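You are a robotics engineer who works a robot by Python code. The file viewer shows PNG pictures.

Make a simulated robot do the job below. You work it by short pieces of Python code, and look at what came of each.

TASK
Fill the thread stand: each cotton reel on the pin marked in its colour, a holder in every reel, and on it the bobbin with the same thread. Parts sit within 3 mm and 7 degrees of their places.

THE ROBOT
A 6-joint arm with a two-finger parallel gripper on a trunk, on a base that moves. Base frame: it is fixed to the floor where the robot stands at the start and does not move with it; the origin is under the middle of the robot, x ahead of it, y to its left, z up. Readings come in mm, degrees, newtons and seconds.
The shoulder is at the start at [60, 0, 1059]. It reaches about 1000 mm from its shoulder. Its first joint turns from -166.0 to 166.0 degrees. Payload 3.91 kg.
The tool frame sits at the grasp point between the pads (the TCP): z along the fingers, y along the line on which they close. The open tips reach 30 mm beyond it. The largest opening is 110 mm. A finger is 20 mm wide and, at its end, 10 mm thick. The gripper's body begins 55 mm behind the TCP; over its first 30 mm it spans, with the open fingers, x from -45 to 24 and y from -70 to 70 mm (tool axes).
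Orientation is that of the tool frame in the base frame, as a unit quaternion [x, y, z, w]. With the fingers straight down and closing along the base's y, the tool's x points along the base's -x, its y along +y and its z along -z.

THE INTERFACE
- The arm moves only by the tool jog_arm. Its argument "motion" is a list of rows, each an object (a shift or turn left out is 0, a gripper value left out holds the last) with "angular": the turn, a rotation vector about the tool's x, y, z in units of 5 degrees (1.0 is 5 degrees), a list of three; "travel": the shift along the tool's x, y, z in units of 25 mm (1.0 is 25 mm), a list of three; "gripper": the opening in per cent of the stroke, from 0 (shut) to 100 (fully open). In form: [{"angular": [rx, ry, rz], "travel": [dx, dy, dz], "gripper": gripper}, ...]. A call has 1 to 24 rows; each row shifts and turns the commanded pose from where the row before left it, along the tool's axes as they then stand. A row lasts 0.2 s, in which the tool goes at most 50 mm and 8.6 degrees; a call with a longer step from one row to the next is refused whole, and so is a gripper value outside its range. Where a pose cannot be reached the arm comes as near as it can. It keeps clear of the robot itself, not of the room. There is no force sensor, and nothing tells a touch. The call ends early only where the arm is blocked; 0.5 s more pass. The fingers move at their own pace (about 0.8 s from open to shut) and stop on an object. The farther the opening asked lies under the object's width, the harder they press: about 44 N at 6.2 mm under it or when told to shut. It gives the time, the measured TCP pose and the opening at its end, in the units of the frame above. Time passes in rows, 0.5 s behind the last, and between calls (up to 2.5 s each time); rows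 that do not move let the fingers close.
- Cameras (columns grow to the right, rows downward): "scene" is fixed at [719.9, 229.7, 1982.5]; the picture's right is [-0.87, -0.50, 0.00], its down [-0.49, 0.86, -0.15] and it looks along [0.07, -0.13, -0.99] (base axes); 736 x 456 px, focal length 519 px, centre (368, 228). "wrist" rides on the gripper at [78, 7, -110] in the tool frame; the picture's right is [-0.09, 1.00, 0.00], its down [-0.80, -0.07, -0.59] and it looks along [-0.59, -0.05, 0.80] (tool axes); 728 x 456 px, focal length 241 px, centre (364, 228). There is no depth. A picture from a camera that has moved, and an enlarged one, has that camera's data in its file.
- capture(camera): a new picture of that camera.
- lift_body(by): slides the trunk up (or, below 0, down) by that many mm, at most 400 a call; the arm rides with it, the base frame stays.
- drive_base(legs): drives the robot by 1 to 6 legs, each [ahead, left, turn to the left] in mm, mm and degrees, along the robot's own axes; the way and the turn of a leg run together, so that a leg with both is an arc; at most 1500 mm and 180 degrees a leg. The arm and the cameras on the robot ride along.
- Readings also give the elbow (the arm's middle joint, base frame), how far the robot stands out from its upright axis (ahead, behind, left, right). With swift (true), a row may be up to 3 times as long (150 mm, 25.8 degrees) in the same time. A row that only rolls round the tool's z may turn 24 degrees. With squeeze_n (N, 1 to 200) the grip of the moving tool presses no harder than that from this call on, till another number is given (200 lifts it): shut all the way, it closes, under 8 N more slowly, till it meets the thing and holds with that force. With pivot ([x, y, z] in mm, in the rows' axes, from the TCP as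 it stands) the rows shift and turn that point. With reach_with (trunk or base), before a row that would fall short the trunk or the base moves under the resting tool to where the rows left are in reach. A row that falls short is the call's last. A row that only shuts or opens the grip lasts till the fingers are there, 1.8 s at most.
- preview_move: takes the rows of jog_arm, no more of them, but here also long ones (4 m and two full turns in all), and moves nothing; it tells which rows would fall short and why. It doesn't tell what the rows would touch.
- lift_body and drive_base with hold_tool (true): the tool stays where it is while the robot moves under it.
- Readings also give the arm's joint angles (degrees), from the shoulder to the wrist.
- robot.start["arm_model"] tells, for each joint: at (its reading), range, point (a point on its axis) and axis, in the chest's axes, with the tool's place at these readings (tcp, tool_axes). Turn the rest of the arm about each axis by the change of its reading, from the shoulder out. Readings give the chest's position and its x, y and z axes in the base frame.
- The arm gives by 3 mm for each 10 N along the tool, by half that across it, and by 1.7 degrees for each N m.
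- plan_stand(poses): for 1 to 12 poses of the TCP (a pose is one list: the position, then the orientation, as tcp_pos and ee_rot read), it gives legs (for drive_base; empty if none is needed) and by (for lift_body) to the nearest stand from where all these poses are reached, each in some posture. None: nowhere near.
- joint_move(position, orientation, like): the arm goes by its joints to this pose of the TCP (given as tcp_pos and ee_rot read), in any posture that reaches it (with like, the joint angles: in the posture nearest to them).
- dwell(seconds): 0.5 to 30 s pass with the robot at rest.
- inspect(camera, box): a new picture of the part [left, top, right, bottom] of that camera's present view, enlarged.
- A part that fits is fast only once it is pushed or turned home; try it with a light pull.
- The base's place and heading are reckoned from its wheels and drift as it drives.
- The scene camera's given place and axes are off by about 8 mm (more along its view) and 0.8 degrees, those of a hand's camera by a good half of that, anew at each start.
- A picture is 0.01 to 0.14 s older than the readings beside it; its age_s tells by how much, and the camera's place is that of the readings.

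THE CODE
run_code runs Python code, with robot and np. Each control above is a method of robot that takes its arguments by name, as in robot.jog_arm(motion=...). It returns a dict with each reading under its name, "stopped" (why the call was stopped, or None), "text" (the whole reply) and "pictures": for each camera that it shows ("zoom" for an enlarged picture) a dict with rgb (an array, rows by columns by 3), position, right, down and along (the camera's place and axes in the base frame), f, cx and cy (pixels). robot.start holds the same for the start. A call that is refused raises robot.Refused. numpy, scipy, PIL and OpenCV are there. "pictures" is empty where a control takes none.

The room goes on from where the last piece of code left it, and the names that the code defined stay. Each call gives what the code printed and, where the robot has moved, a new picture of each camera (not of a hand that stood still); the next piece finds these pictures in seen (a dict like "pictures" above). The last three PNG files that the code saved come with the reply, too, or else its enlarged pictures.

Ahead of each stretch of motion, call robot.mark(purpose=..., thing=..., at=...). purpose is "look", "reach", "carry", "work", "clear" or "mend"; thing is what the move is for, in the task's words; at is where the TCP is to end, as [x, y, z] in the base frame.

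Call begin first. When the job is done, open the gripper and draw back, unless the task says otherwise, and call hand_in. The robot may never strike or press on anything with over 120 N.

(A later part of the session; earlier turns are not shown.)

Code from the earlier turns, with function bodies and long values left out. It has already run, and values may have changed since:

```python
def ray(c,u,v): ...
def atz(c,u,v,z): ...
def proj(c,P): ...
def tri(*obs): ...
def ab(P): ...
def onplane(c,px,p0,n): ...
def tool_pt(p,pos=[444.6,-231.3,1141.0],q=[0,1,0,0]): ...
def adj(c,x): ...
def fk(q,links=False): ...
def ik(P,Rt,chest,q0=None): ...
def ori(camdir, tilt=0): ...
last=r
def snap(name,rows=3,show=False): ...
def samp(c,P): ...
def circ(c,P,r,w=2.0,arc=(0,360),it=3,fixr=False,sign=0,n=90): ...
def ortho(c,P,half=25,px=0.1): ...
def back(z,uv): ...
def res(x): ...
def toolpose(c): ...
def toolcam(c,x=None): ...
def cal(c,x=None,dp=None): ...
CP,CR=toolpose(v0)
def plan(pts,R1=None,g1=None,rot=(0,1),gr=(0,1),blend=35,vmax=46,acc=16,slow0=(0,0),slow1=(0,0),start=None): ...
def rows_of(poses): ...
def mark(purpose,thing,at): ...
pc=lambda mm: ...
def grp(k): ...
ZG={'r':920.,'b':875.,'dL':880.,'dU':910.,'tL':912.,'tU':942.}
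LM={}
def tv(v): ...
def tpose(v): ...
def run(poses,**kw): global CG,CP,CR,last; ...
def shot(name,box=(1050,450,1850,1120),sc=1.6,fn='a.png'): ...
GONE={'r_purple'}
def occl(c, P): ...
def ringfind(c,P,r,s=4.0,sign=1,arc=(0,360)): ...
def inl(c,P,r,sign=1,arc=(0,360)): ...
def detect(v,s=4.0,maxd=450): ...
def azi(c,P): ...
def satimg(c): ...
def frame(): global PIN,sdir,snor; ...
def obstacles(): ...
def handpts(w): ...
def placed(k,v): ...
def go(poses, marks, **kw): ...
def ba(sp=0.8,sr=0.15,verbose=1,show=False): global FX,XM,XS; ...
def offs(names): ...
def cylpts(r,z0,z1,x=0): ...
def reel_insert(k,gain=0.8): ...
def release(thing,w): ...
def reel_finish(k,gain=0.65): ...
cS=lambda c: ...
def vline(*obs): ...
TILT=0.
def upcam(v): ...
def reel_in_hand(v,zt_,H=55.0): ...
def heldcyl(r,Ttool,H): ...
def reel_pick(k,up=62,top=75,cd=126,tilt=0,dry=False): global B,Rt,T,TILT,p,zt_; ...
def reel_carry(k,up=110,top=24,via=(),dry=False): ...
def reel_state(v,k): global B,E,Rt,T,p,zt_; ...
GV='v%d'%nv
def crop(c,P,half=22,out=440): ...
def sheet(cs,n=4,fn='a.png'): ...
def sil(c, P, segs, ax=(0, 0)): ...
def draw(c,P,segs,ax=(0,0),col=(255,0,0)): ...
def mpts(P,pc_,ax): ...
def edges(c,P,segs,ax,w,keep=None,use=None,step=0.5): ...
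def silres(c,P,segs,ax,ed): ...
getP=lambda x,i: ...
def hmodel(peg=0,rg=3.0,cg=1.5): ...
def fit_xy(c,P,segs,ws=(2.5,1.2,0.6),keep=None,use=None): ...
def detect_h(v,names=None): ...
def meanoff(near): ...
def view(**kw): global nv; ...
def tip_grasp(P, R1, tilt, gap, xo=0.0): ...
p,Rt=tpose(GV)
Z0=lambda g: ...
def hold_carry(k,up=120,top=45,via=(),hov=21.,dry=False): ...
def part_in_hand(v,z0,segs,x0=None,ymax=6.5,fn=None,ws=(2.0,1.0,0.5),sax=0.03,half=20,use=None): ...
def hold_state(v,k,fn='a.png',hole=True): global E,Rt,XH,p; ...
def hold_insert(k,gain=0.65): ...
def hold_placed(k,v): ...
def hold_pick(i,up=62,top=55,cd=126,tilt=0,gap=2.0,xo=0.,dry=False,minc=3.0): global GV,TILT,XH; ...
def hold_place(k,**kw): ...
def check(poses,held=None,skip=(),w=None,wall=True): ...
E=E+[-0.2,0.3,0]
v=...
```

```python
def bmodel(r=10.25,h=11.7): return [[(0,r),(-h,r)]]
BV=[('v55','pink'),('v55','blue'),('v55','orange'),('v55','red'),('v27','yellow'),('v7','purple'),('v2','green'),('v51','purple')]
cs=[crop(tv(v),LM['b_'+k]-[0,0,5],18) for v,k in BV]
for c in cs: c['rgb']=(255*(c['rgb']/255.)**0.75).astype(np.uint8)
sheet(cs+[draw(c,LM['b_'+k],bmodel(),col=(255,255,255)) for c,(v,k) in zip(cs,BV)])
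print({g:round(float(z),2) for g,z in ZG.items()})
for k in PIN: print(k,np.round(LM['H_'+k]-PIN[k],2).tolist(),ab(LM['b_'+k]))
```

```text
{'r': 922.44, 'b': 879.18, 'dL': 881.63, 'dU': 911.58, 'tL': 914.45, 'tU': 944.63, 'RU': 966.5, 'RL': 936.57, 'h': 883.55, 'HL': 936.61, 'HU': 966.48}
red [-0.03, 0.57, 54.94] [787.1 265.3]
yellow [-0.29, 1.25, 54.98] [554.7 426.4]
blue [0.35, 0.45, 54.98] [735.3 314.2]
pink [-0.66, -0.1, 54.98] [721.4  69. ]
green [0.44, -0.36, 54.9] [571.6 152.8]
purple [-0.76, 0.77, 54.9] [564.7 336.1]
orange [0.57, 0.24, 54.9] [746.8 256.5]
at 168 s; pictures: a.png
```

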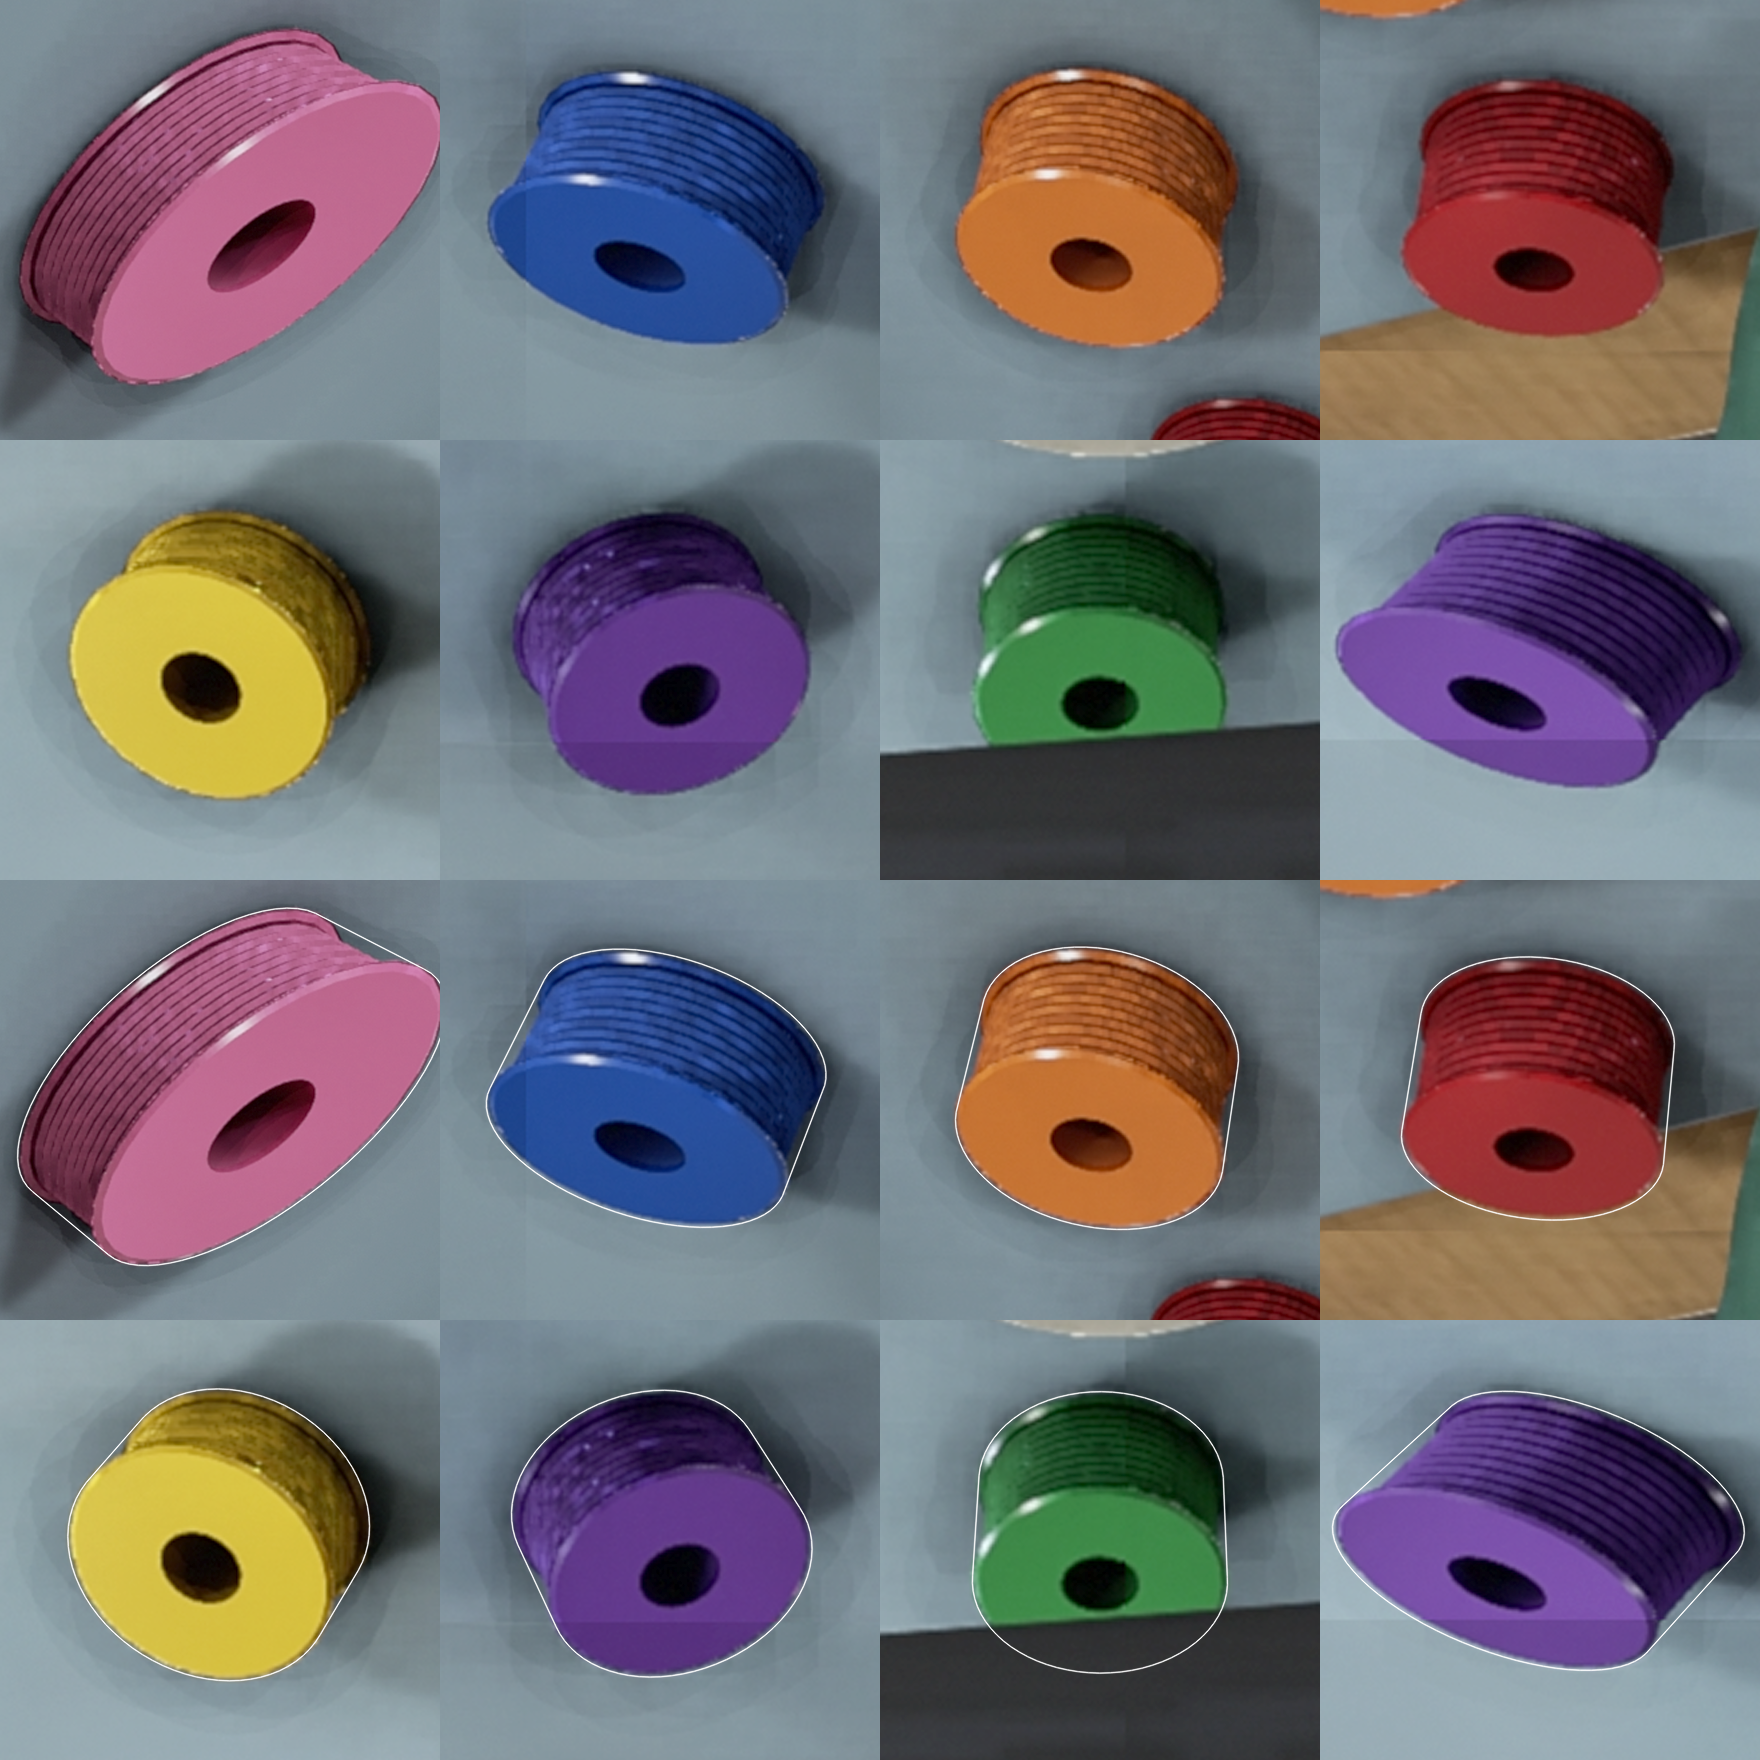

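```python
def bmodel(r=10.25,h=11.7): return [[(0,r-0.3),(-0.3,r),(-h+0.3,r),(-h,r-0.3)]]
HB=11.7
def bob_in_hand(v,fn=None):
    global XB
    z0=Z0('b');t,F=upcam(v)
    Q,_=ringfind(t,np.array([XB[0],0,z0]),3.1,3);Q,r2,e=circ(t,Q,3.1,0.6,sign=1)
    X=part_in_hand(v,z0,bmodel(),x0=np.r_[Q[:2],0,0,0],ymax=7.0,ws=(1.0,0.6,0.5),sax=0.04,half=18)
    Bt,_,eb=circ(t,Q-[0,0,HB-0.3],10.25,0.7,arc=(-45,45),fixr=True)
    lean=(Q[0]-Bt[0])/HB
    print('   hole',np.round(Q,2).tolist(),'r',round(r2,2),'bottom x',round(Bt[0],2),'lean',round(np.degrees(lean),1))
    XB=np.r_[Q,0.5*(lean+X[3]),0]
    cc=crop(t,Q-[0,0,10],22,640);cc['rgb']=(255*(cc['rgb']/255.)**0.75).astype(np.uint8)
    if fn: sheet([cc,draw(cc,Q,bmodel(),XB[3:],col=(255,255,255))],2,fn)
def bob_pick(k,up=56,top=50,cd=126,tilt=0,gap=1.5,xo=0.,dry=False):
    global TILT,GV,XB
    R1=ori(cd,tilt);G=tip_grasp(LM['b_'+k]-[0,0,HB],R1,tilt,gap,xo);G=G-meanoff(G)-np.array([0,0,ZADJ(G)])
    ps=plan([CP+[0,0,up],G+[0,0,top],G],R1,pc(34),blend=[28,26],slow1=(14,12),rot=(50,-45),gr=(30,-40))
    check(ps)
    if dry: print(len(ps),robot.preview_move(motion=rows_of(ps[:24]))['text']);return
    TILT=tilt
    mark('reach',k+' bobbin',G);run(ps+[(G,ps[-1][1],0.0)],squeeze_n=22);GONE.add('b_'+k)
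    GV=view(box=(1250,620,1650,960),sc=2,fn='g.png')
    p,Rt=tpose(GV);F=ori(0,TILT);x0=F@Rt.T@(LM['b_'+k]-p);print('true-cmd',p-CP,'expected',np.round(x0,2).tolist())
    XB=np.r_[x0,0,0];bob_in_hand(GV,'g.png')
    assert 17.5<last['width']<21.5 and abs(XB[3])<0.08
ZADJ=lambda G:-max(0,np.linalg.norm(G[:2]-[525,551])-600)/150*1.2   # the arm hangs about 1 mm lower at long reach
def bob_carry(k,up=130,top=25,hov=3.8,dry=False):
    F=ori(0,TILT);R1=ori(126,TILT);Bm=XB[:3]-HB*np.r_[XB[3:],1]
    tgt=LM['H_'+k]+[0,0,24+hov]-R1@F.T@Bm;tgt-=meanoff(tgt)
    ps=plan([CP+[0,0,up],tgt+[0,0,top],tgt],R1,blend=[min(up-22,80),min(top-8,30)],slow1=(10,10),rot=(50,-45))
    check(ps,held=heldcyl(10.25,F.T@XB[:3],HB),w=20)
    if dry: return
    mark('carry',k+' bobbin',tgt);run(ps)
    v=view(box=(1250,560,1650,960),sc=2,fn='b.png');bob_state(v,k);return v
def bob_state(v,k,fn='a.png',direct=True):
    global E,p,Rt
    bob_in_hand(v);p,Rt=tpose(v);F=ori(0,TILT);c=tv(v);Hk=LM['H_'+k]
    bot=p+Rt@F.T@(XB[:3]-HB*np.r_[XB[3:],1]);E=bot-Hk-[0,0,9]
    if direct:
        a=np.radians(azi(c,Hk));d=np.array([np.cos(a),np.sin(a),0])
        Q,fr,n=fit_xy(c,Hk,hmodel(),ws=(1.0,0.6),keep=lambda q,X,si:(X-Hk)@d>3.5,use=[0]);print('   holder seen - map',np.round(Q-Hk,2).tolist(),round(fr,2),n)
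    print('bore-pin, height over collar',np.round(E,2).tolist(),'true-cmd',p-CP)
    cc=crop(c,bot-[0,0,3],24,640);cc['rgb']=(255*(cc['rgb']/255.)**0.75).astype(np.uint8)
    sheet([cc,draw(draw(cc,Hk,hmodel()),bot+[0,0,HB],bmodel(),col=(255,255,255))],2,fn)
bob_pick('green',dry=True)
bob_pick('green')
```

```text
clear: [('s_red', 4.3), ('s2_red', 5.6), ('b_green', 6.3), ('s2_yellow', 27.1), ('s_yellow', 29.6), ('s_green', 51.3)] wall a 0
11 every row is in reach
clear: [('s_red', 4.3), ('s2_red', 5.6), ('b_green', 6.3), ('s2_yellow', 27.1), ('s_yellow', 29.6), ('s_green', 51.3)] wall a 0
t 171.8 rows 12 cmd [903.  307.8 896. ] cam-cmd [-1.   0.6  2.8] [0.01, 0.09, 0.03] tcp-cmd [-1.5  0.5  3. ] [0.31, 0.1, 0.1] w 19.5 stop None trunk 66.0
v59 b_blue(0.9,0.1 r3.10) b_orange(0.8,0.1 r3.11) b_red(0.8,0.1 r3.12) d_red(0.9,0.0 r11.51)
BA cost 113.6 XM [3.59, 1.68, -3.88, -0.21, 0.14, 0.6] worst ('v3', 't_blue') 1.3 | last v59 [-0.71, -0.02, 0.02, 0.01, 0.03, -0.03] max 0.15
true-cmd [-1.7  0.6  2.9] expected [-0.46, 0.79, -19.67]
v59 in hand [-0.35, -0.08, -19.67] bias -0.13 lean deg [-0.3, -0.0] inl 0.94 98
   hole [-0.52, -0.03, -19.67] r 3.19 bottom x -0.94 lean 2.0
at 172 s; pictures: scene, wrist, g.png
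```

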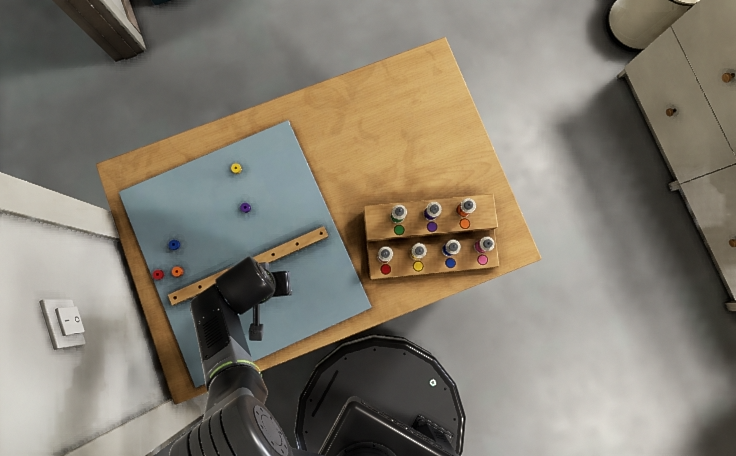

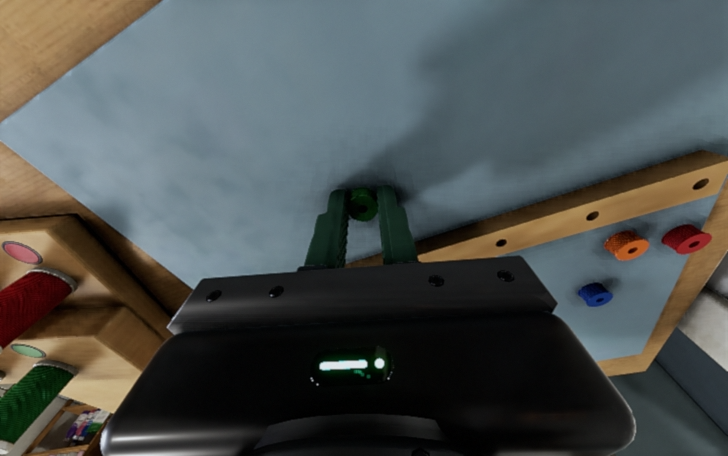

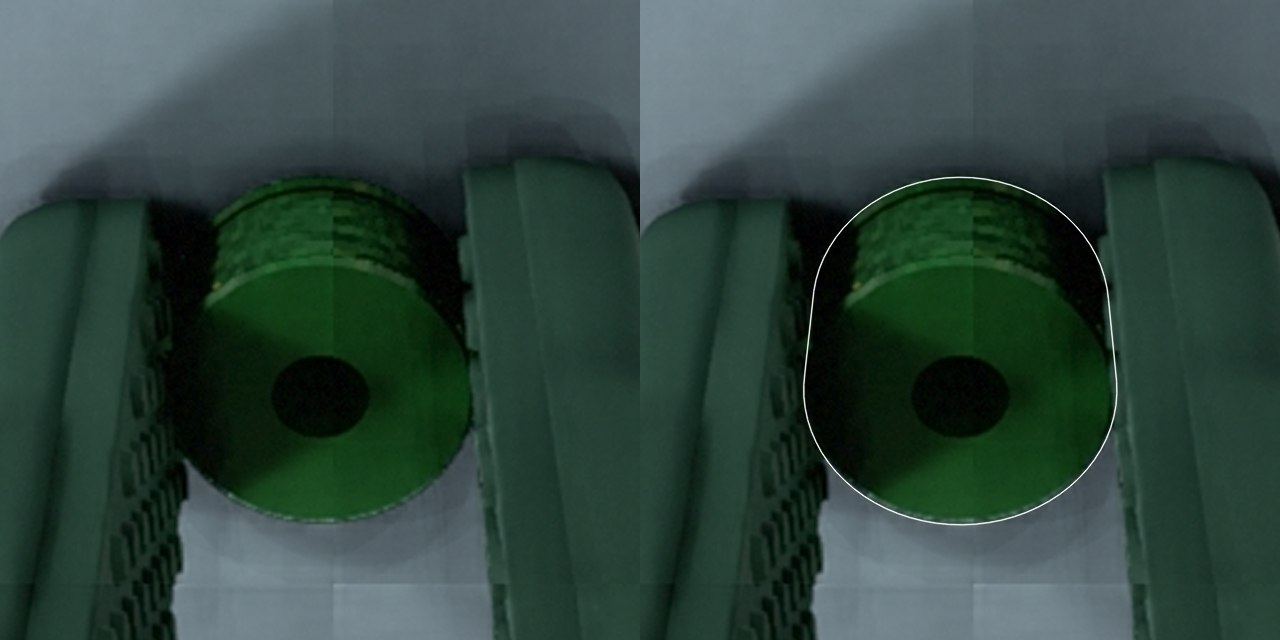

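```python
XB[3]=0
v=bob_carry('green',up=135,top=22)
```

```text
clear: [('s2_green', 3.6), ('s_green', 27.6), ('s2_purple', 40.6), ('s_purple', 45.8), ('s2_red', 61.9), ('s2_yellow', 68.9)] wall a 0
t 174.9 rows 13 cmd [ 742.    44.9 1022.6] cam-cmd [-2.3  0.   2.5] [0.02, 0.1, -0.02] tcp-cmd [-2.1 -0.5  4.2] [0.31, 0.1, 0.1] w 19.5 stop None trunk 66.0
v60 b_purple(-1.7,-0.5 r3.07) d_blue(-0.1,0.5 r11.38) d_green(-0.5,0.4 r11.33) d_orange(-0.2,0.8 r11.41) d_pink(-0.1,0.7 r11.39) d_purple(-0.3,0.6 r11.36) d_yellow(-0.2,0.3 r11.36)
v60 H_pink(0.1,0.8 0.78) H_purple(-0.3,0.7 0.83) H_yellow(-0.2,0.4 0.79)
BA cost 115.3 XM [3.6, 1.67, -3.88, -0.21, 0.14, 0.6] worst ('v3', 't_blue') 1.3 | last v60 [0.29, -0.21, 0.83, -0.0, -0.06, 0.07] max 0.3
v60 in hand [-0.39, -0.16, -19.67] bias -0.1 lean deg [0.0, -0.1] inl 0.97 98
   hole [-0.58, -0.01, -19.67] r 3.19 bottom x -0.55 lean -0.1
   holder seen - map [0.13, -0.14, 0.0] 1.0 41
bore-pin, height over collar [0.24, 0.35, 19.1] true-cmd [-2.  -0.2  3.4]
at 175 s; pictures: scene, wrist, b.png, a.png
```

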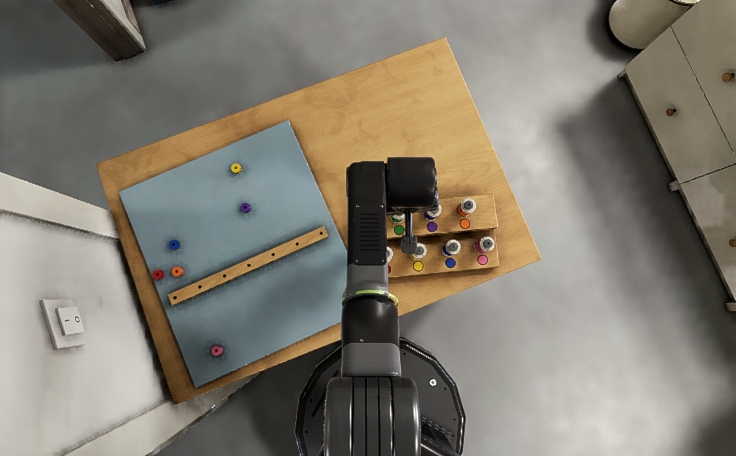

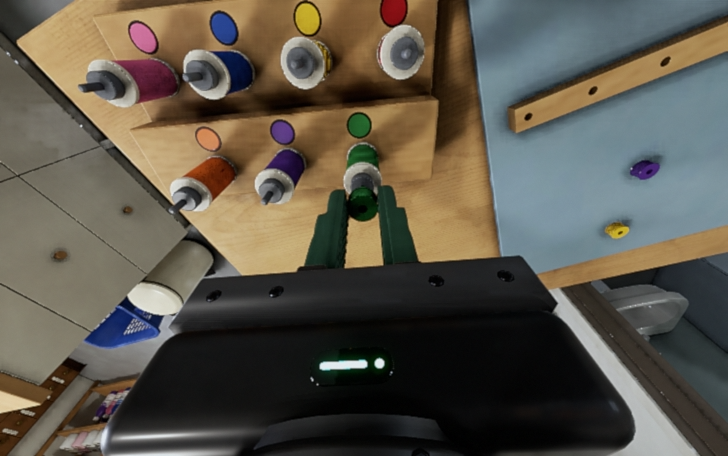

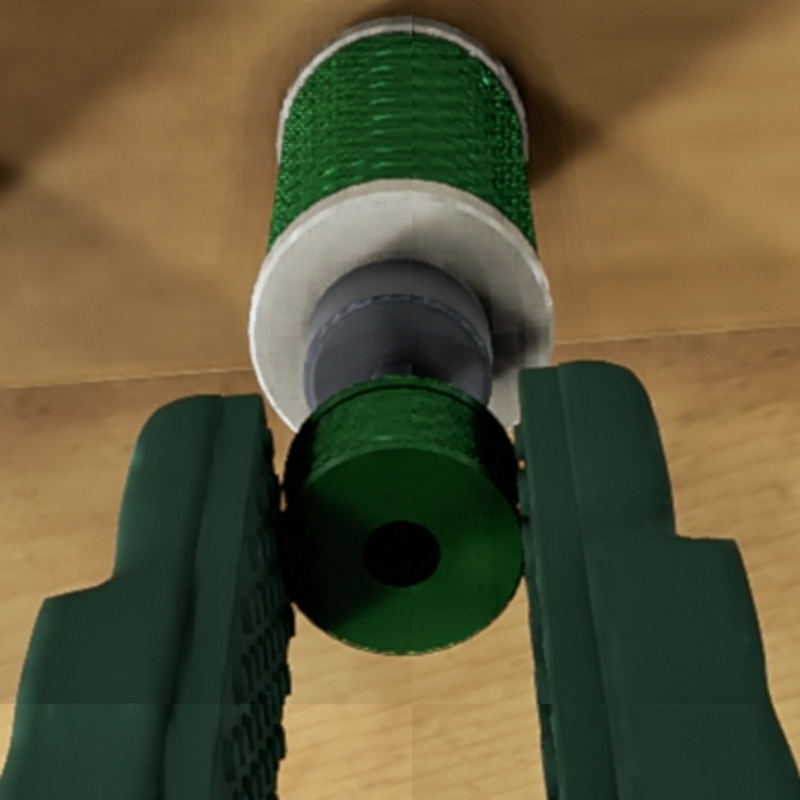

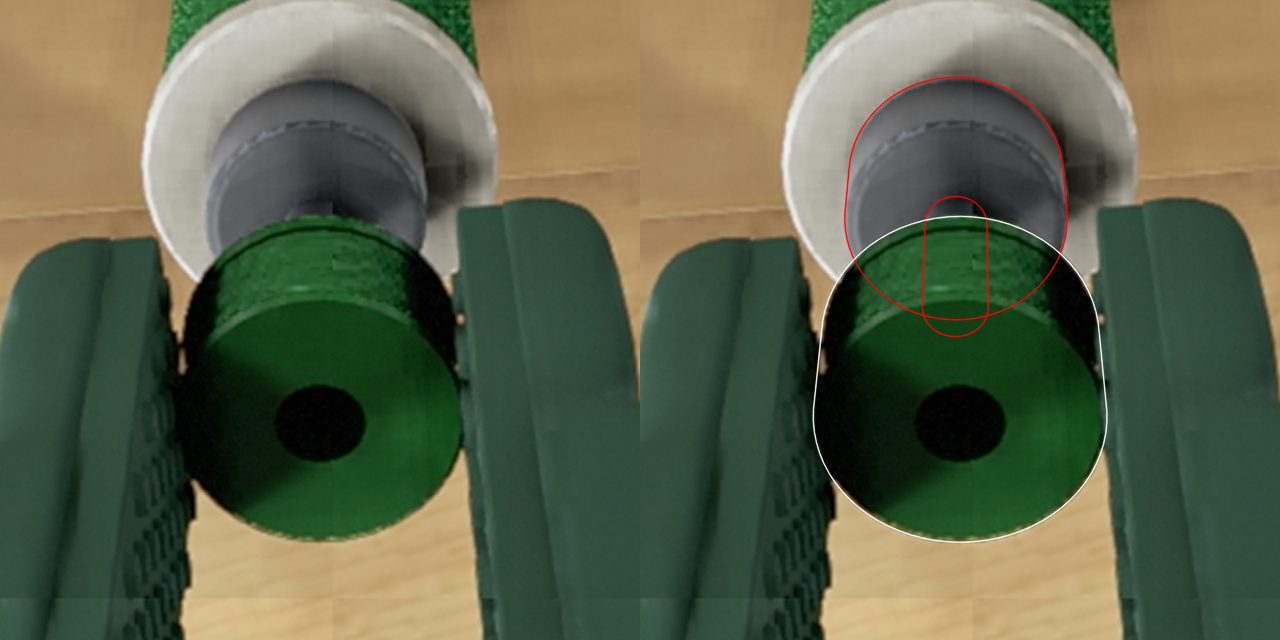

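```python
def bob_insert(k,gain=0.6):
    assert np.hypot(*E[:2])<2.2 and 16<E[2]<22,E
    X0=XB.copy();A=CP-np.r_[E[:2]*gain,0];end=A+[0,0,-(E[2]+0.3)]
    mark('carry',k+' bobbin',end)
    run(plan([A+[0,0,-1.8],end],blend=1,vmax=6,acc=5,slow0=(8,4.0),slow1=(3,4)))
    v=view(box=(1250,560,1650,960),sc=2,fn='b.png');bob_state(v,k,direct=False)
    ok=np.linalg.norm(XB[:2]-X0[:2])<0.7 and abs(XB[3])<0.07 and abs(E[2])<1.5 and np.hypot(*E[:2])<1.8;print('seated',ok);return ok
def bob_placed(k,v):
    c=tv(v);P=LM['H_'+k]+[0,0,9+HB];Q,fr,n=fit_xy(c,P,bmodel(),ws=(1.5,1.0,0.6))
    print('bobbin on',k,np.round(Q-P,2).tolist(),'inl',round(fr,2),n)
    GONE.add('H_'+k)
    cc=crop(c,Q-[0,0,8],24,640);cc['rgb']=(255*(cc['rgb']/255.)**0.75).astype(np.uint8);sheet([cc,draw(draw(cc,Q,bmodel(),col=(255,255,255)),LM['H_'+k],hmodel()[1:])],2,'b.png')
def bob_finish(k):
    if bob_insert(k):
        release(k+' bobbin',34);v=view(fn='b.png');bob_placed(k,v);return True
bob_finish('green')
```

```text
t 176.1 rows 5 cmd [ 741.8   44.7 1003.2] cam-cmd [-1.8 -0.6  3.8] [0.08, 0.07, 0.12] tcp-cmd [-2.3 -0.2  4.3] [0.31, 0.1, 0.1] w 19.5 stop None trunk 66.0
v61 b_purple(0.9,0.3 r3.10) d_blue(0.5,-0.5 r11.43) d_green(0.6,-0.3 r11.40) d_orange(0.6,-0.6 r11.47) d_pink(0.4,-0.6 r11.43) d_purple(0.6,-0.5 r11.43)
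v61 H_pink(0.4,-0.7 0.94) H_orange(0.6,-0.7 0.82) H_purple(0.6,-0.6 0.91) H_yellow(0.5,-0.4 0.84)
BA cost 116.5 XM [3.59, 1.67, -3.87, -0.21, 0.14, 0.6] worst ('v3', 't_blue') 1.3 | last v61 [-0.59, 0.26, -0.29, -0.01, 0.0, -0.07] max 0.16
v61 in hand [-0.52, -0.1, -19.68] bias -0.13 lean deg [-0.5, 0.0] inl 0.98 98
   hole [-0.77, -0.04, -19.68] r 3.33 bottom x -0.7 lean -0.3
bore-pin, height over collar [-0.25, -0.1, -0.18] true-cmd [-2.4 -0.4  3.5]
seated True
t 177.2 rows 1 cmd [ 741.8   44.7 1003.2] cam-cmd [-2.9 -0.6  2.5] [0.24, 0.07, -0.11] tcp-cmd [-2.4 -0.1  3.4] [0.31, 0.1, 0.1] w 34.4 stop None trunk 66.0
v62 b_purple(0.5,-0.6 r3.09) d_blue(-0.1,0.5 r11.41) d_green(-0.1,0.1 r11.38) d_orange(-0.3,0.5 r11.44) d_pink(-0.2,0.7 r11.41) d_purple(-0.2,0.2 r11.40)
v62 H_pink(-0.2,0.6 0.91) H_orange(-0.4,0.4 0.82) H_purple(-0.3,0.1 0.92) H_yellow(-0.1,0.2 0.82)
BA cost 118.0 XM [3.59, 1.67, -3.86, -0.21, 0.13, 0.59] worst ('v3', 't_blue') 1.3 | last v62 [0.22, 0.11, 0.04, -0.08, 0.01, 0.15] max 0.17
bobbin on green [-0.38, 0.13, 0.0] inl 0.73 139
at 177 s; pictures: scene, wrist, a.png, b.png
```

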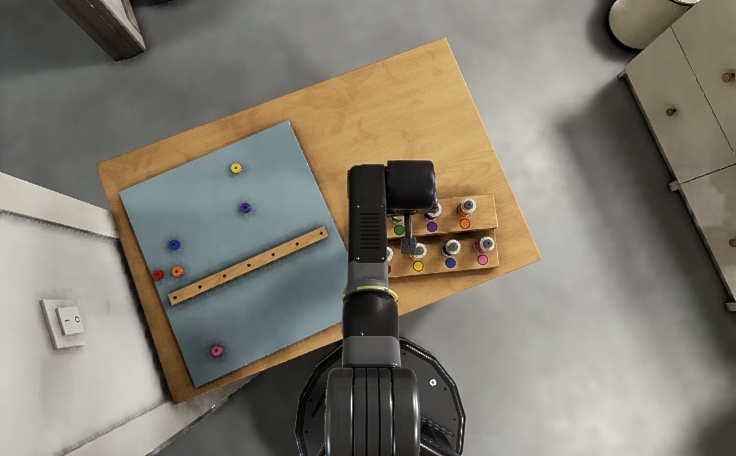

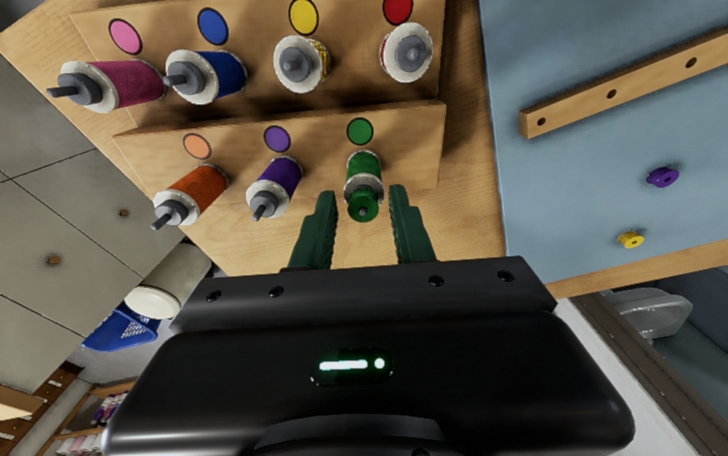

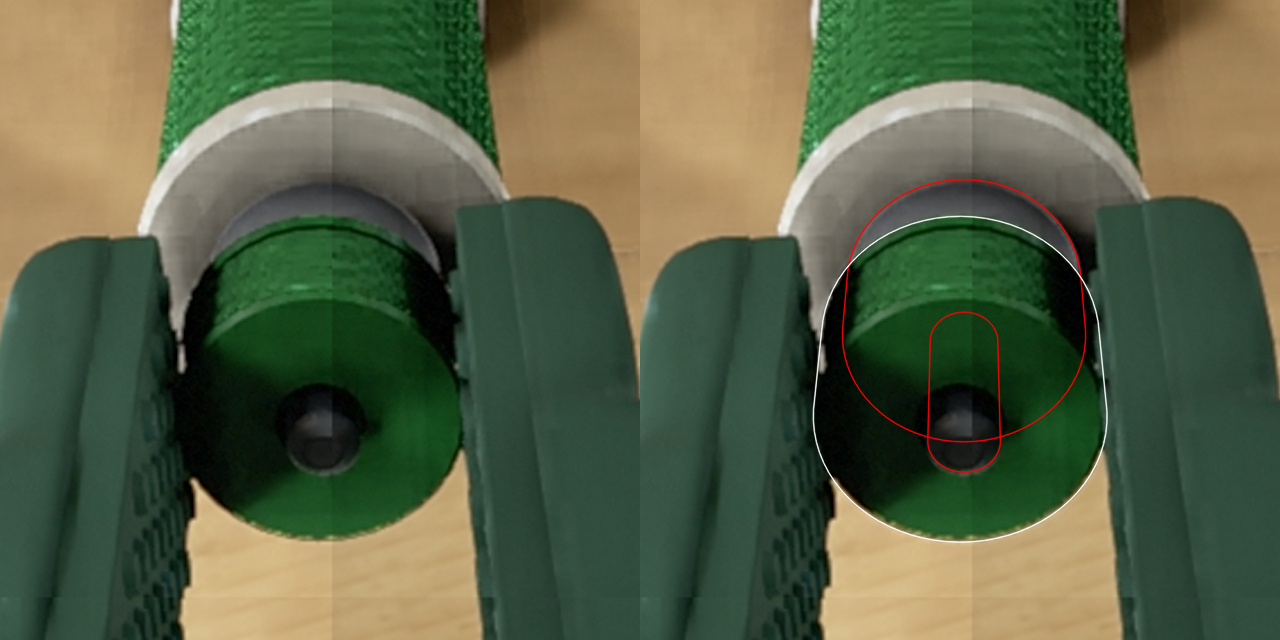

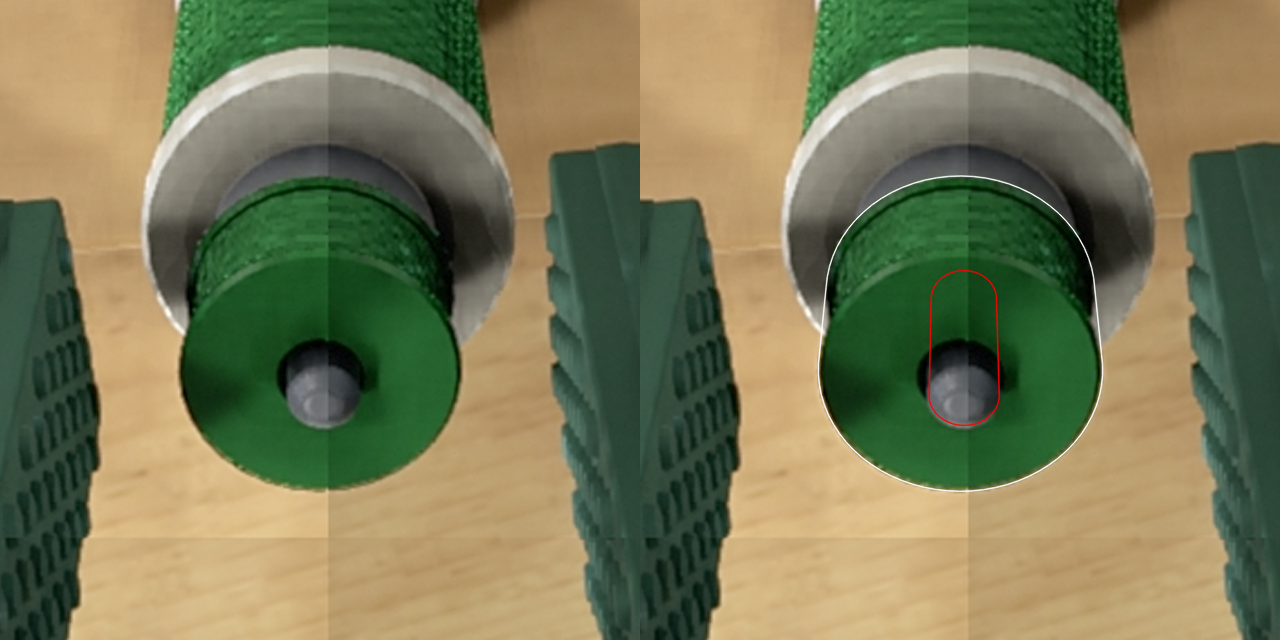

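```python
bob_pick('purple',up=48)
v=bob_carry('purple',up=150,top=26)
bob_finish('purple')
```

```text
clear: [('s2_green', 6.3), ('b_purple', 6.3), ('s_green', 12.6), ('s2_purple', 26.9), ('s_purple', 30.4), ('s2_red', 60.8)] wall a 0
t 181.8 rows 14 cmd [1040.7  186.5  896.2] cam-cmd [-3.1  1.1  3. ] [-0.07, 0.07, 0.07] tcp-cmd [-3.   1.3  2.2] [0.05, 0.1, 0.1] w 19.7 stop None trunk 66.0
v63 b_blue(-0.3,0.5 r3.17)
BA cost 118.8 XM [3.58, 1.68, -3.88, -0.21, 0.14, 0.59] worst ('v3', 't_blue') 1.3 | last v63 [0.3, -0.16, -0.31, 0.01, -0.02, -0.08] max 0.05
true-cmd [-2.8  0.9  2.7] expected [-1.18, -0.03, -19.74]
v63 in hand [-0.23, -0.1, -19.74] bias -0.1 lean deg [-0.3, -0.1] inl 0.92 98
   hole [-0.36, -0.07, -19.74] r 3.18 bottom x -0.32 lean -0.2
clear: [('s2_purple', 3.5), ('s_purple', 27.5), ('s2_green', 29.1), ('s2_orange', 40.2), ('s_green', 45.3), ('s_orange', 45.5)] wall a 0
t 185.9 rows 15 cmd [ 683.9    5.2 1022.6] cam-cmd [-1.1  0.6  2.8] [-0.11, 0.02, 0.09] tcp-cmd [-2.   0.4  2.9] [0.05, 0.1, 0.1] w 19.7 stop None trunk 66.0
v64 d_blue(0.6,0.5 r11.36) d_green(0.2,0.5 r11.35) d_orange(0.5,0.8 r11.38) d_pink(0.8,0.6 r11.36) d_purple(0.4,0.6 r11.35)
v64 H_pink(0.7,0.8 0.80) H_orange(0.5,0.9 0.87) H_blue(0.5,0.6 0.86)
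BA cost 119.9 XM [3.58, 1.68, -3.89, -0.21, 0.14, 0.59] worst ('v3', 't_blue') 1.3 | last v64 [-0.35, -0.52, 0.57, 0.01, 0.05, -0.0] max 0.23
v64 in hand [-0.25, -0.12, -19.72] bias -0.09 lean deg [-0.0, 0.0] inl 0.99 98
   hole [-0.39, -0.03, -19.72] r 3.17 bottom x -0.38 lean -0.0
   holder seen - map [0.03, -0.11, 0.0] 1.0 41
bore-pin, height over collar [0.85, 0.35, 19.08] true-cmd [-1.5  0.1  3.4]
t 187.3 rows 5 cmd [ 683.4    5.  1003.2] cam-cmd [-3.2  1.   4.2] [0.04, 0.14, -0.04] tcp-cmd [-2.2 -0.2  3.9] [0.05, 0.1, 0.1] w 19.7 stop None trunk 66.0
v65 d_blue(-1.2,1.4 r11.43) d_green(-0.7,1.1 r11.42) d_orange(-1.3,1.0 r11.46) d_pink(-1.5,1.4 r11.45) d_purple(-1.0,1.1 r11.42)
v65 H_pink(-1.5,1.1 0.92) H_orange(-1.2,0.7 0.94) H_blue(-1.1,1.2 0.83)
BA cost 122.4 XM [3.59, 1.68, -3.9, -0.21, 0.13, 0.59] worst ('v3', 't_blue') 1.3 | last v65 [0.98, -1.08, -0.65, -0.08, -0.07, 0.1] max 0.26
v65 in hand [-0.31, -0.09, -19.71] bias -0.11 lean deg [-0.3, 0.1] inl 1.0 98
   hole [-0.66, -0.03, -19.71] r 3.38 bottom x -0.45 lean -1.0
bore-pin, height over collar [-0.31, -0.09, -0.1] true-cmd [-2.2 -0.1  3.6]
seated True
t 188.0 rows 1 cmd [ 683.4    5.  1003.2] cam-cmd [-1.   0.5  3.6] [0.05, 0.11, 0.02] tcp-cmd [ 0.4 -0.1  4.1] [0.21, 0.15, 0.1] w 34.7 stop None trunk 66.0
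v66 d_blue(0.6,0.2 r11.39) d_green(0.5,0.1 r11.37) d_orange(0.5,0.2 r11.40) d_pink(0.6,0.3 r11.40) d_purple(0.5,0.1 r11.37)
v66 H_pink(0.6,0.2 0.87) H_orange(0.6,0.3 0.92) H_blue(0.6,0.2 0.83)
BA cost 125.5 XM [3.58, 1.68, -3.87, -0.21, 0.13, 0.59] worst ('v3', 't_blue') 1.3 | last v66 [-0.53, -0.05, 0.23, -0.03, -0.02, 0.04] max 0.31
bobbin on purple [0.24, 0.85, 0.0] inl 0.81 139
at 188 s; pictures: scene, wrist, g.png, a.png, b.png
```

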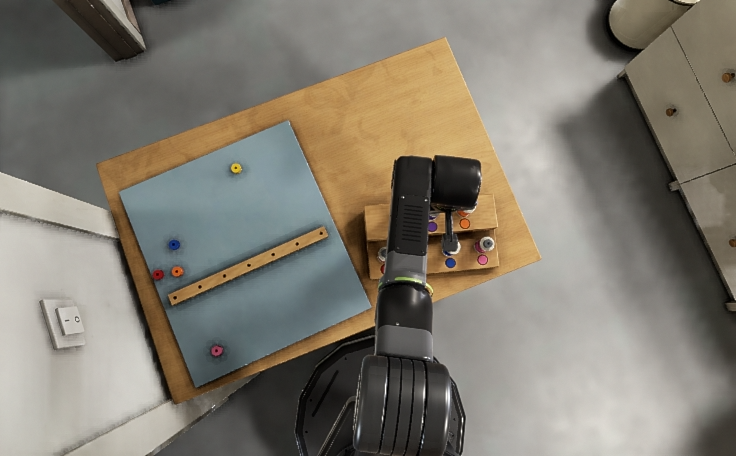

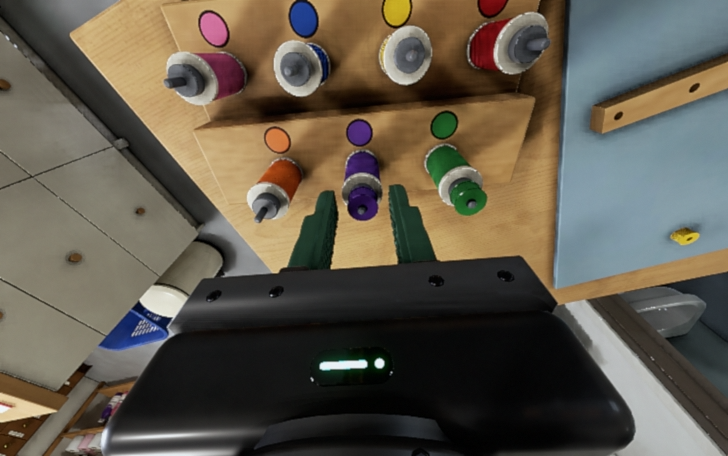

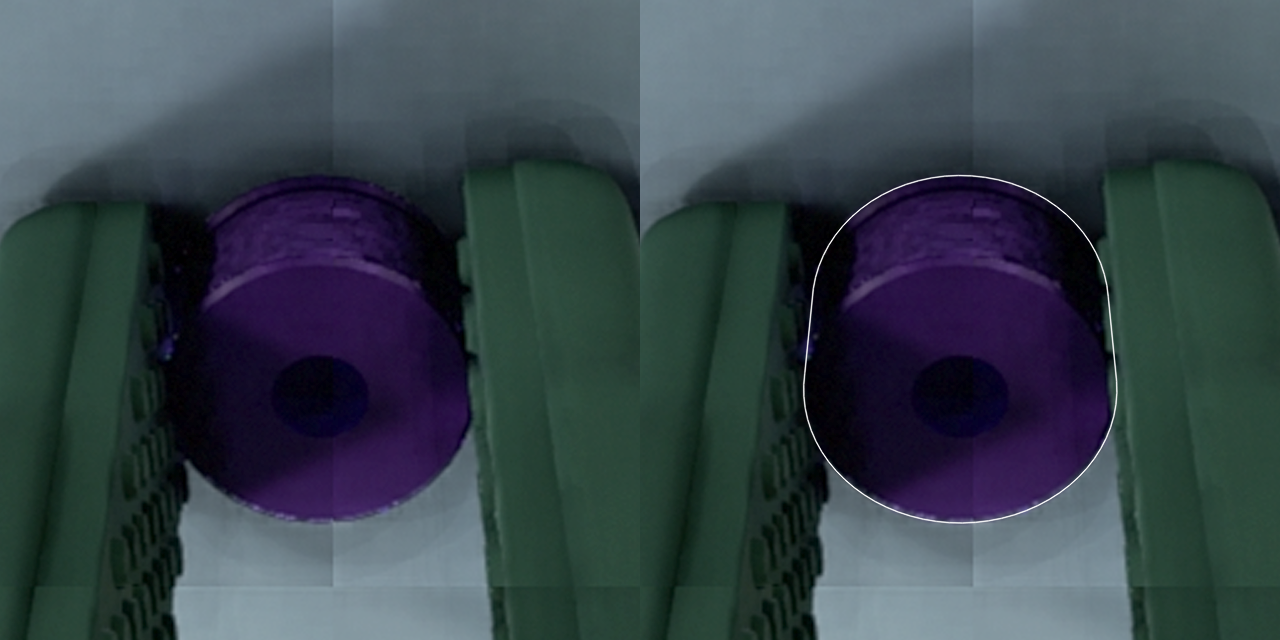

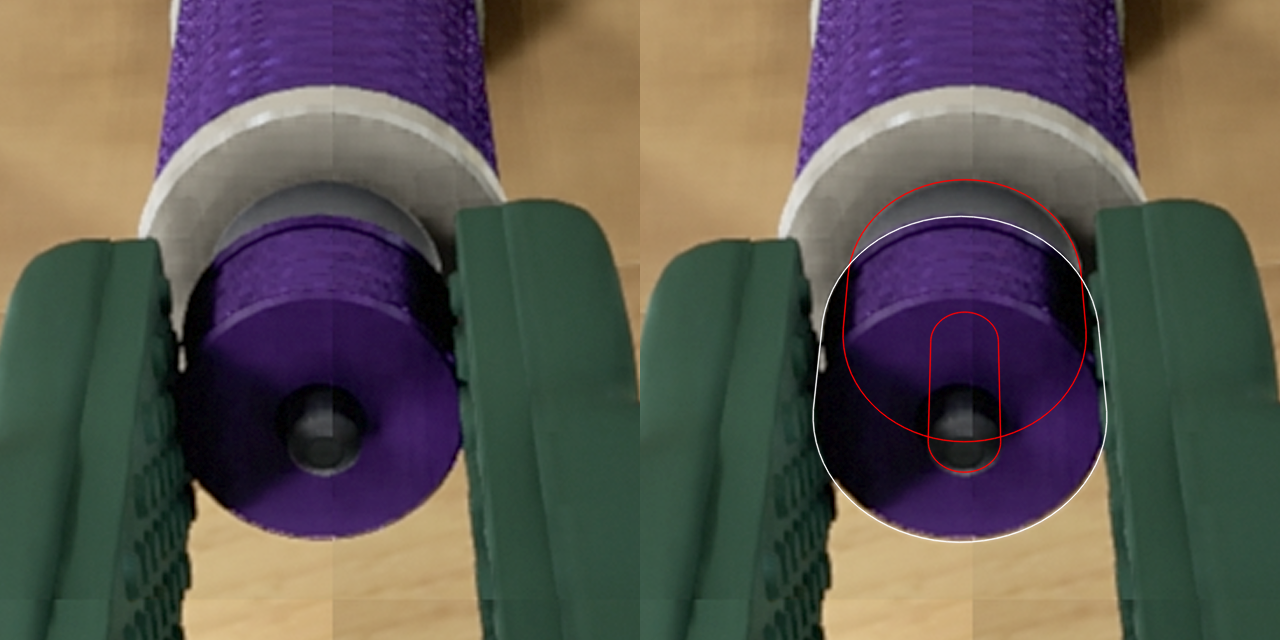

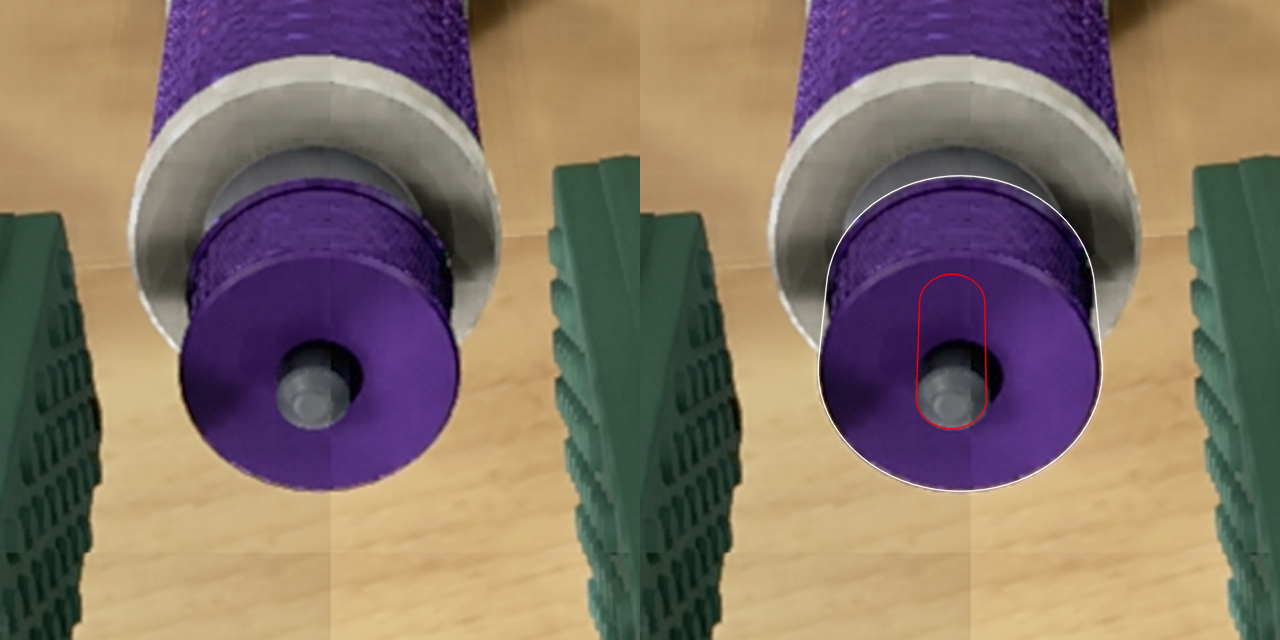

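```python
bob_pick('yellow',up=56)
v=bob_carry('yellow',up=135,top=38)
if bob_finish('yellow'):
    GUARD=False
    for k,cd,tl in(('pink',180,15),('pink',200,12),('blue',190,15),('blue',200,18),('orange',225,18),('red',231,25),('red',231,28)):
        print(k,cd,tl);bob_pick(k,cd=cd,tilt=tl,gap=1.2,xo=2.,dry=True)
    GUARD=True
```

```text
clear: [('s2_purple', 6.3), ('b_yellow', 6.6), ('s_purple', 13.0), ('s2_green', 20.8), ('s2_orange', 26.8), ('s_orange', 30.3)] wall a 0
t 193.1 rows 16 cmd [1104.6  121.4  897. ] cam-cmd [-2.4  0.1  4. ] [-0.19, 0.16, 0.08] tcp-cmd [-2.5  0.9  2.5] [0.0, 0.26, 0.1] w 19.4 stop None trunk 66.0
v67 
true-cmd [-2.4  0.1  4. ] expected [0.06, -0.29, -21.82]
v67 in hand [-1.16, -0.06, -21.82] bias -0.01 lean deg [-0.1, -0.1] inl 0.86 98
   hole [-1.46, 0.02, -21.82] r 3.18 bottom x -1.32 lean -0.7
clear: [('s2_yellow', 3.5), ('s2_green', 26.7), ('s_yellow', 27.5), ('s2_red', 39.8), ('s2_blue', 41.0), ('s_green', 42.6)] wall a 0
t 197.1 rows 16 cmd [667.   90.3 994.6] cam-cmd [-4.8 -0.5  4.3] [-0.11, 0.09, 0.1] tcp-cmd [-3.1 -1.1  4.4] [0.0, 0.26, 0.1] w 19.4 stop None trunk 66.0
v68 d_blue(-1.0,-0.2 r11.41) d_orange(-1.0,-0.4 r11.49) d_pink(-1.1,-0.3 r11.45) d_red(-0.8,0.1 r11.40) d_yellow(-0.9,-0.1 r11.40)
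v68 H_pink(-1.1,-0.4 0.96) H_red(-0.5,-0.1 0.84)
BA cost 127.4 XM [3.57, 1.68, -3.87, -0.21, 0.14, 0.59] worst ('v3', 't_blue') 1.3 | last v68 [0.9, -0.04, -0.44, 0.0, -0.02, -0.01] max 0.31
v68 in hand [-1.18, -0.22, -21.83] bias -0.01 lean deg [0.3, -0.0] inl 0.67 97
   hole [-1.46, 0.03, -21.83] r 3.16 bottom x -1.29 lean -0.8
   holder seen - map [0.02, -0.15, 0.0] 1.0 41
bore-pin, height over collar [-1.8, -0.37, 19.39] true-cmd [-3.9 -0.5  3.9]
t 198.6 rows 5 cmd [668.   90.5 975. ] cam-cmd [-2.9  1.   4. ] [-0.23, 0.11, 0.11] tcp-cmd [-2.7  0.2  2.5] [0.0, 0.26, 0.1] w 19.4 stop None trunk 66.0
v69 d_blue(-0.1,0.5 r11.41) d_orange(-0.0,0.4 r11.49) d_pink(-0.1,0.4 r11.45) d_red(-0.1,0.6 r11.38) d_yellow(-0.0,0.6 r11.39)
v69 H_pink(-0.1,0.5 0.93) H_blue(0.0,0.5 0.82) H_red(0.0,0.7 0.89)
BA cost 129.3 XM [3.58, 1.68, -3.87, -0.21, 0.13, 0.59] worst ('v3', 't_blue') 1.3 | last v69 [0.02, -0.64, -0.13, 0.02, -0.02, -0.03] max 0.28
v69 in hand [-1.29, -0.09, -21.83] bias -0.04 lean deg [-0.2, 0.1] inl 0.74 98
   hole [-1.48, 0.05, -21.83] r 3.18 bottom x -2.43 lean 4.7
bore-pin, height over collar [0.58, 0.18, -0.25] true-cmd [-2.8  0.3  3.9]
seated True
t 199.3 rows 1 cmd [668.   90.5 975. ] cam-cmd [-3.3  1.   2.3] [-0.09, 0.14, -0.04] tcp-cmd [-2.5  1.1  2.4] [0.1, 0.2, 0.1] w 34.8 stop None trunk 66.0
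v70 d_blue(-0.7,0.9 r11.36) d_orange(-0.9,1.4 r11.42) d_pink(-0.6,1.2 r11.39) d_red(-1.0,0.4 r11.33) d_yellow(-0.9,0.7 r11.33)
v70 H_pink(-0.5,1.6 0.79) H_red(-1.2,0.5 0.86)
BA cost 131.5 XM [3.6, 1.68, -3.88, -0.21, 0.13, 0.59] worst ('v3', 't_blue') 1.3 | last v70 [0.78, -0.33, 0.85, -0.05, -0.02, 0.11] max 0.38
bobbin on yellow [0.19, 0.61, 0.0] inl 0.66 140
pink 180 15
clear: [('s2_yellow', 5.5), ('b_pink', 6.4), ('s_yellow', 14.5), ('s2_red', 26.6), ('s2_blue', 29.0), ('s_red', 30.3)] wall a 796
16 every row is in reach
pink 200 12
clear: [('s2_yellow', 5.5), ('b_pink', 6.5), ('s_yellow', 14.6), ('s2_red', 26.7), ('s2_blue', 29.1), ('s_red', 30.4)] wall a 795
16 every row is in reach
blue 190 15
clear: [('s2_yellow', 5.5), ('b_blue', 6.3), ('s_yellow', 14.5), ('b_orange', 16.5), ('s2_red', 26.3), ('s2_blue', 29.1)] wall a 804
17 every row is in reach
blue 200 18
clear: [('s2_yellow', 5.5), ('b_blue', 6.3), ('s_yellow', 14.6), ('b_orange', 15.4), ('s2_red', 25.8), ('s2_blue', 29.1)] wall a 788
17 every row is in reach
orange 225 18
clear: [('s2_yellow', 5.5), ('b_orange', 6.5), ('s_yellow', 14.5), ('b_blue', 18.0), ('b_red', 22.3), ('s2_red', 24.7)] wall a 790
19 every row is in reach
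red 231 25
clear: [('s2_yellow', 5.5), ('b_red', 6.6), ('s_yellow', 14.5), ('b_orange', 17.1), ('s2_red', 25.7), ('s2_blue', 29.0)] wall a 812
20 every row is in reach
red 231 28
clear: [('s2_yellow', 5.5), ('b_red', 6.6), ('s_yellow', 14.5), ('b_orange', 16.3), ('s2_red', 25.6), ('b_blue', 28.2)] wall a 805
20 every row is in reach
at 199 s; pictures: scene, wrist, g.png, a.png, b.png
```

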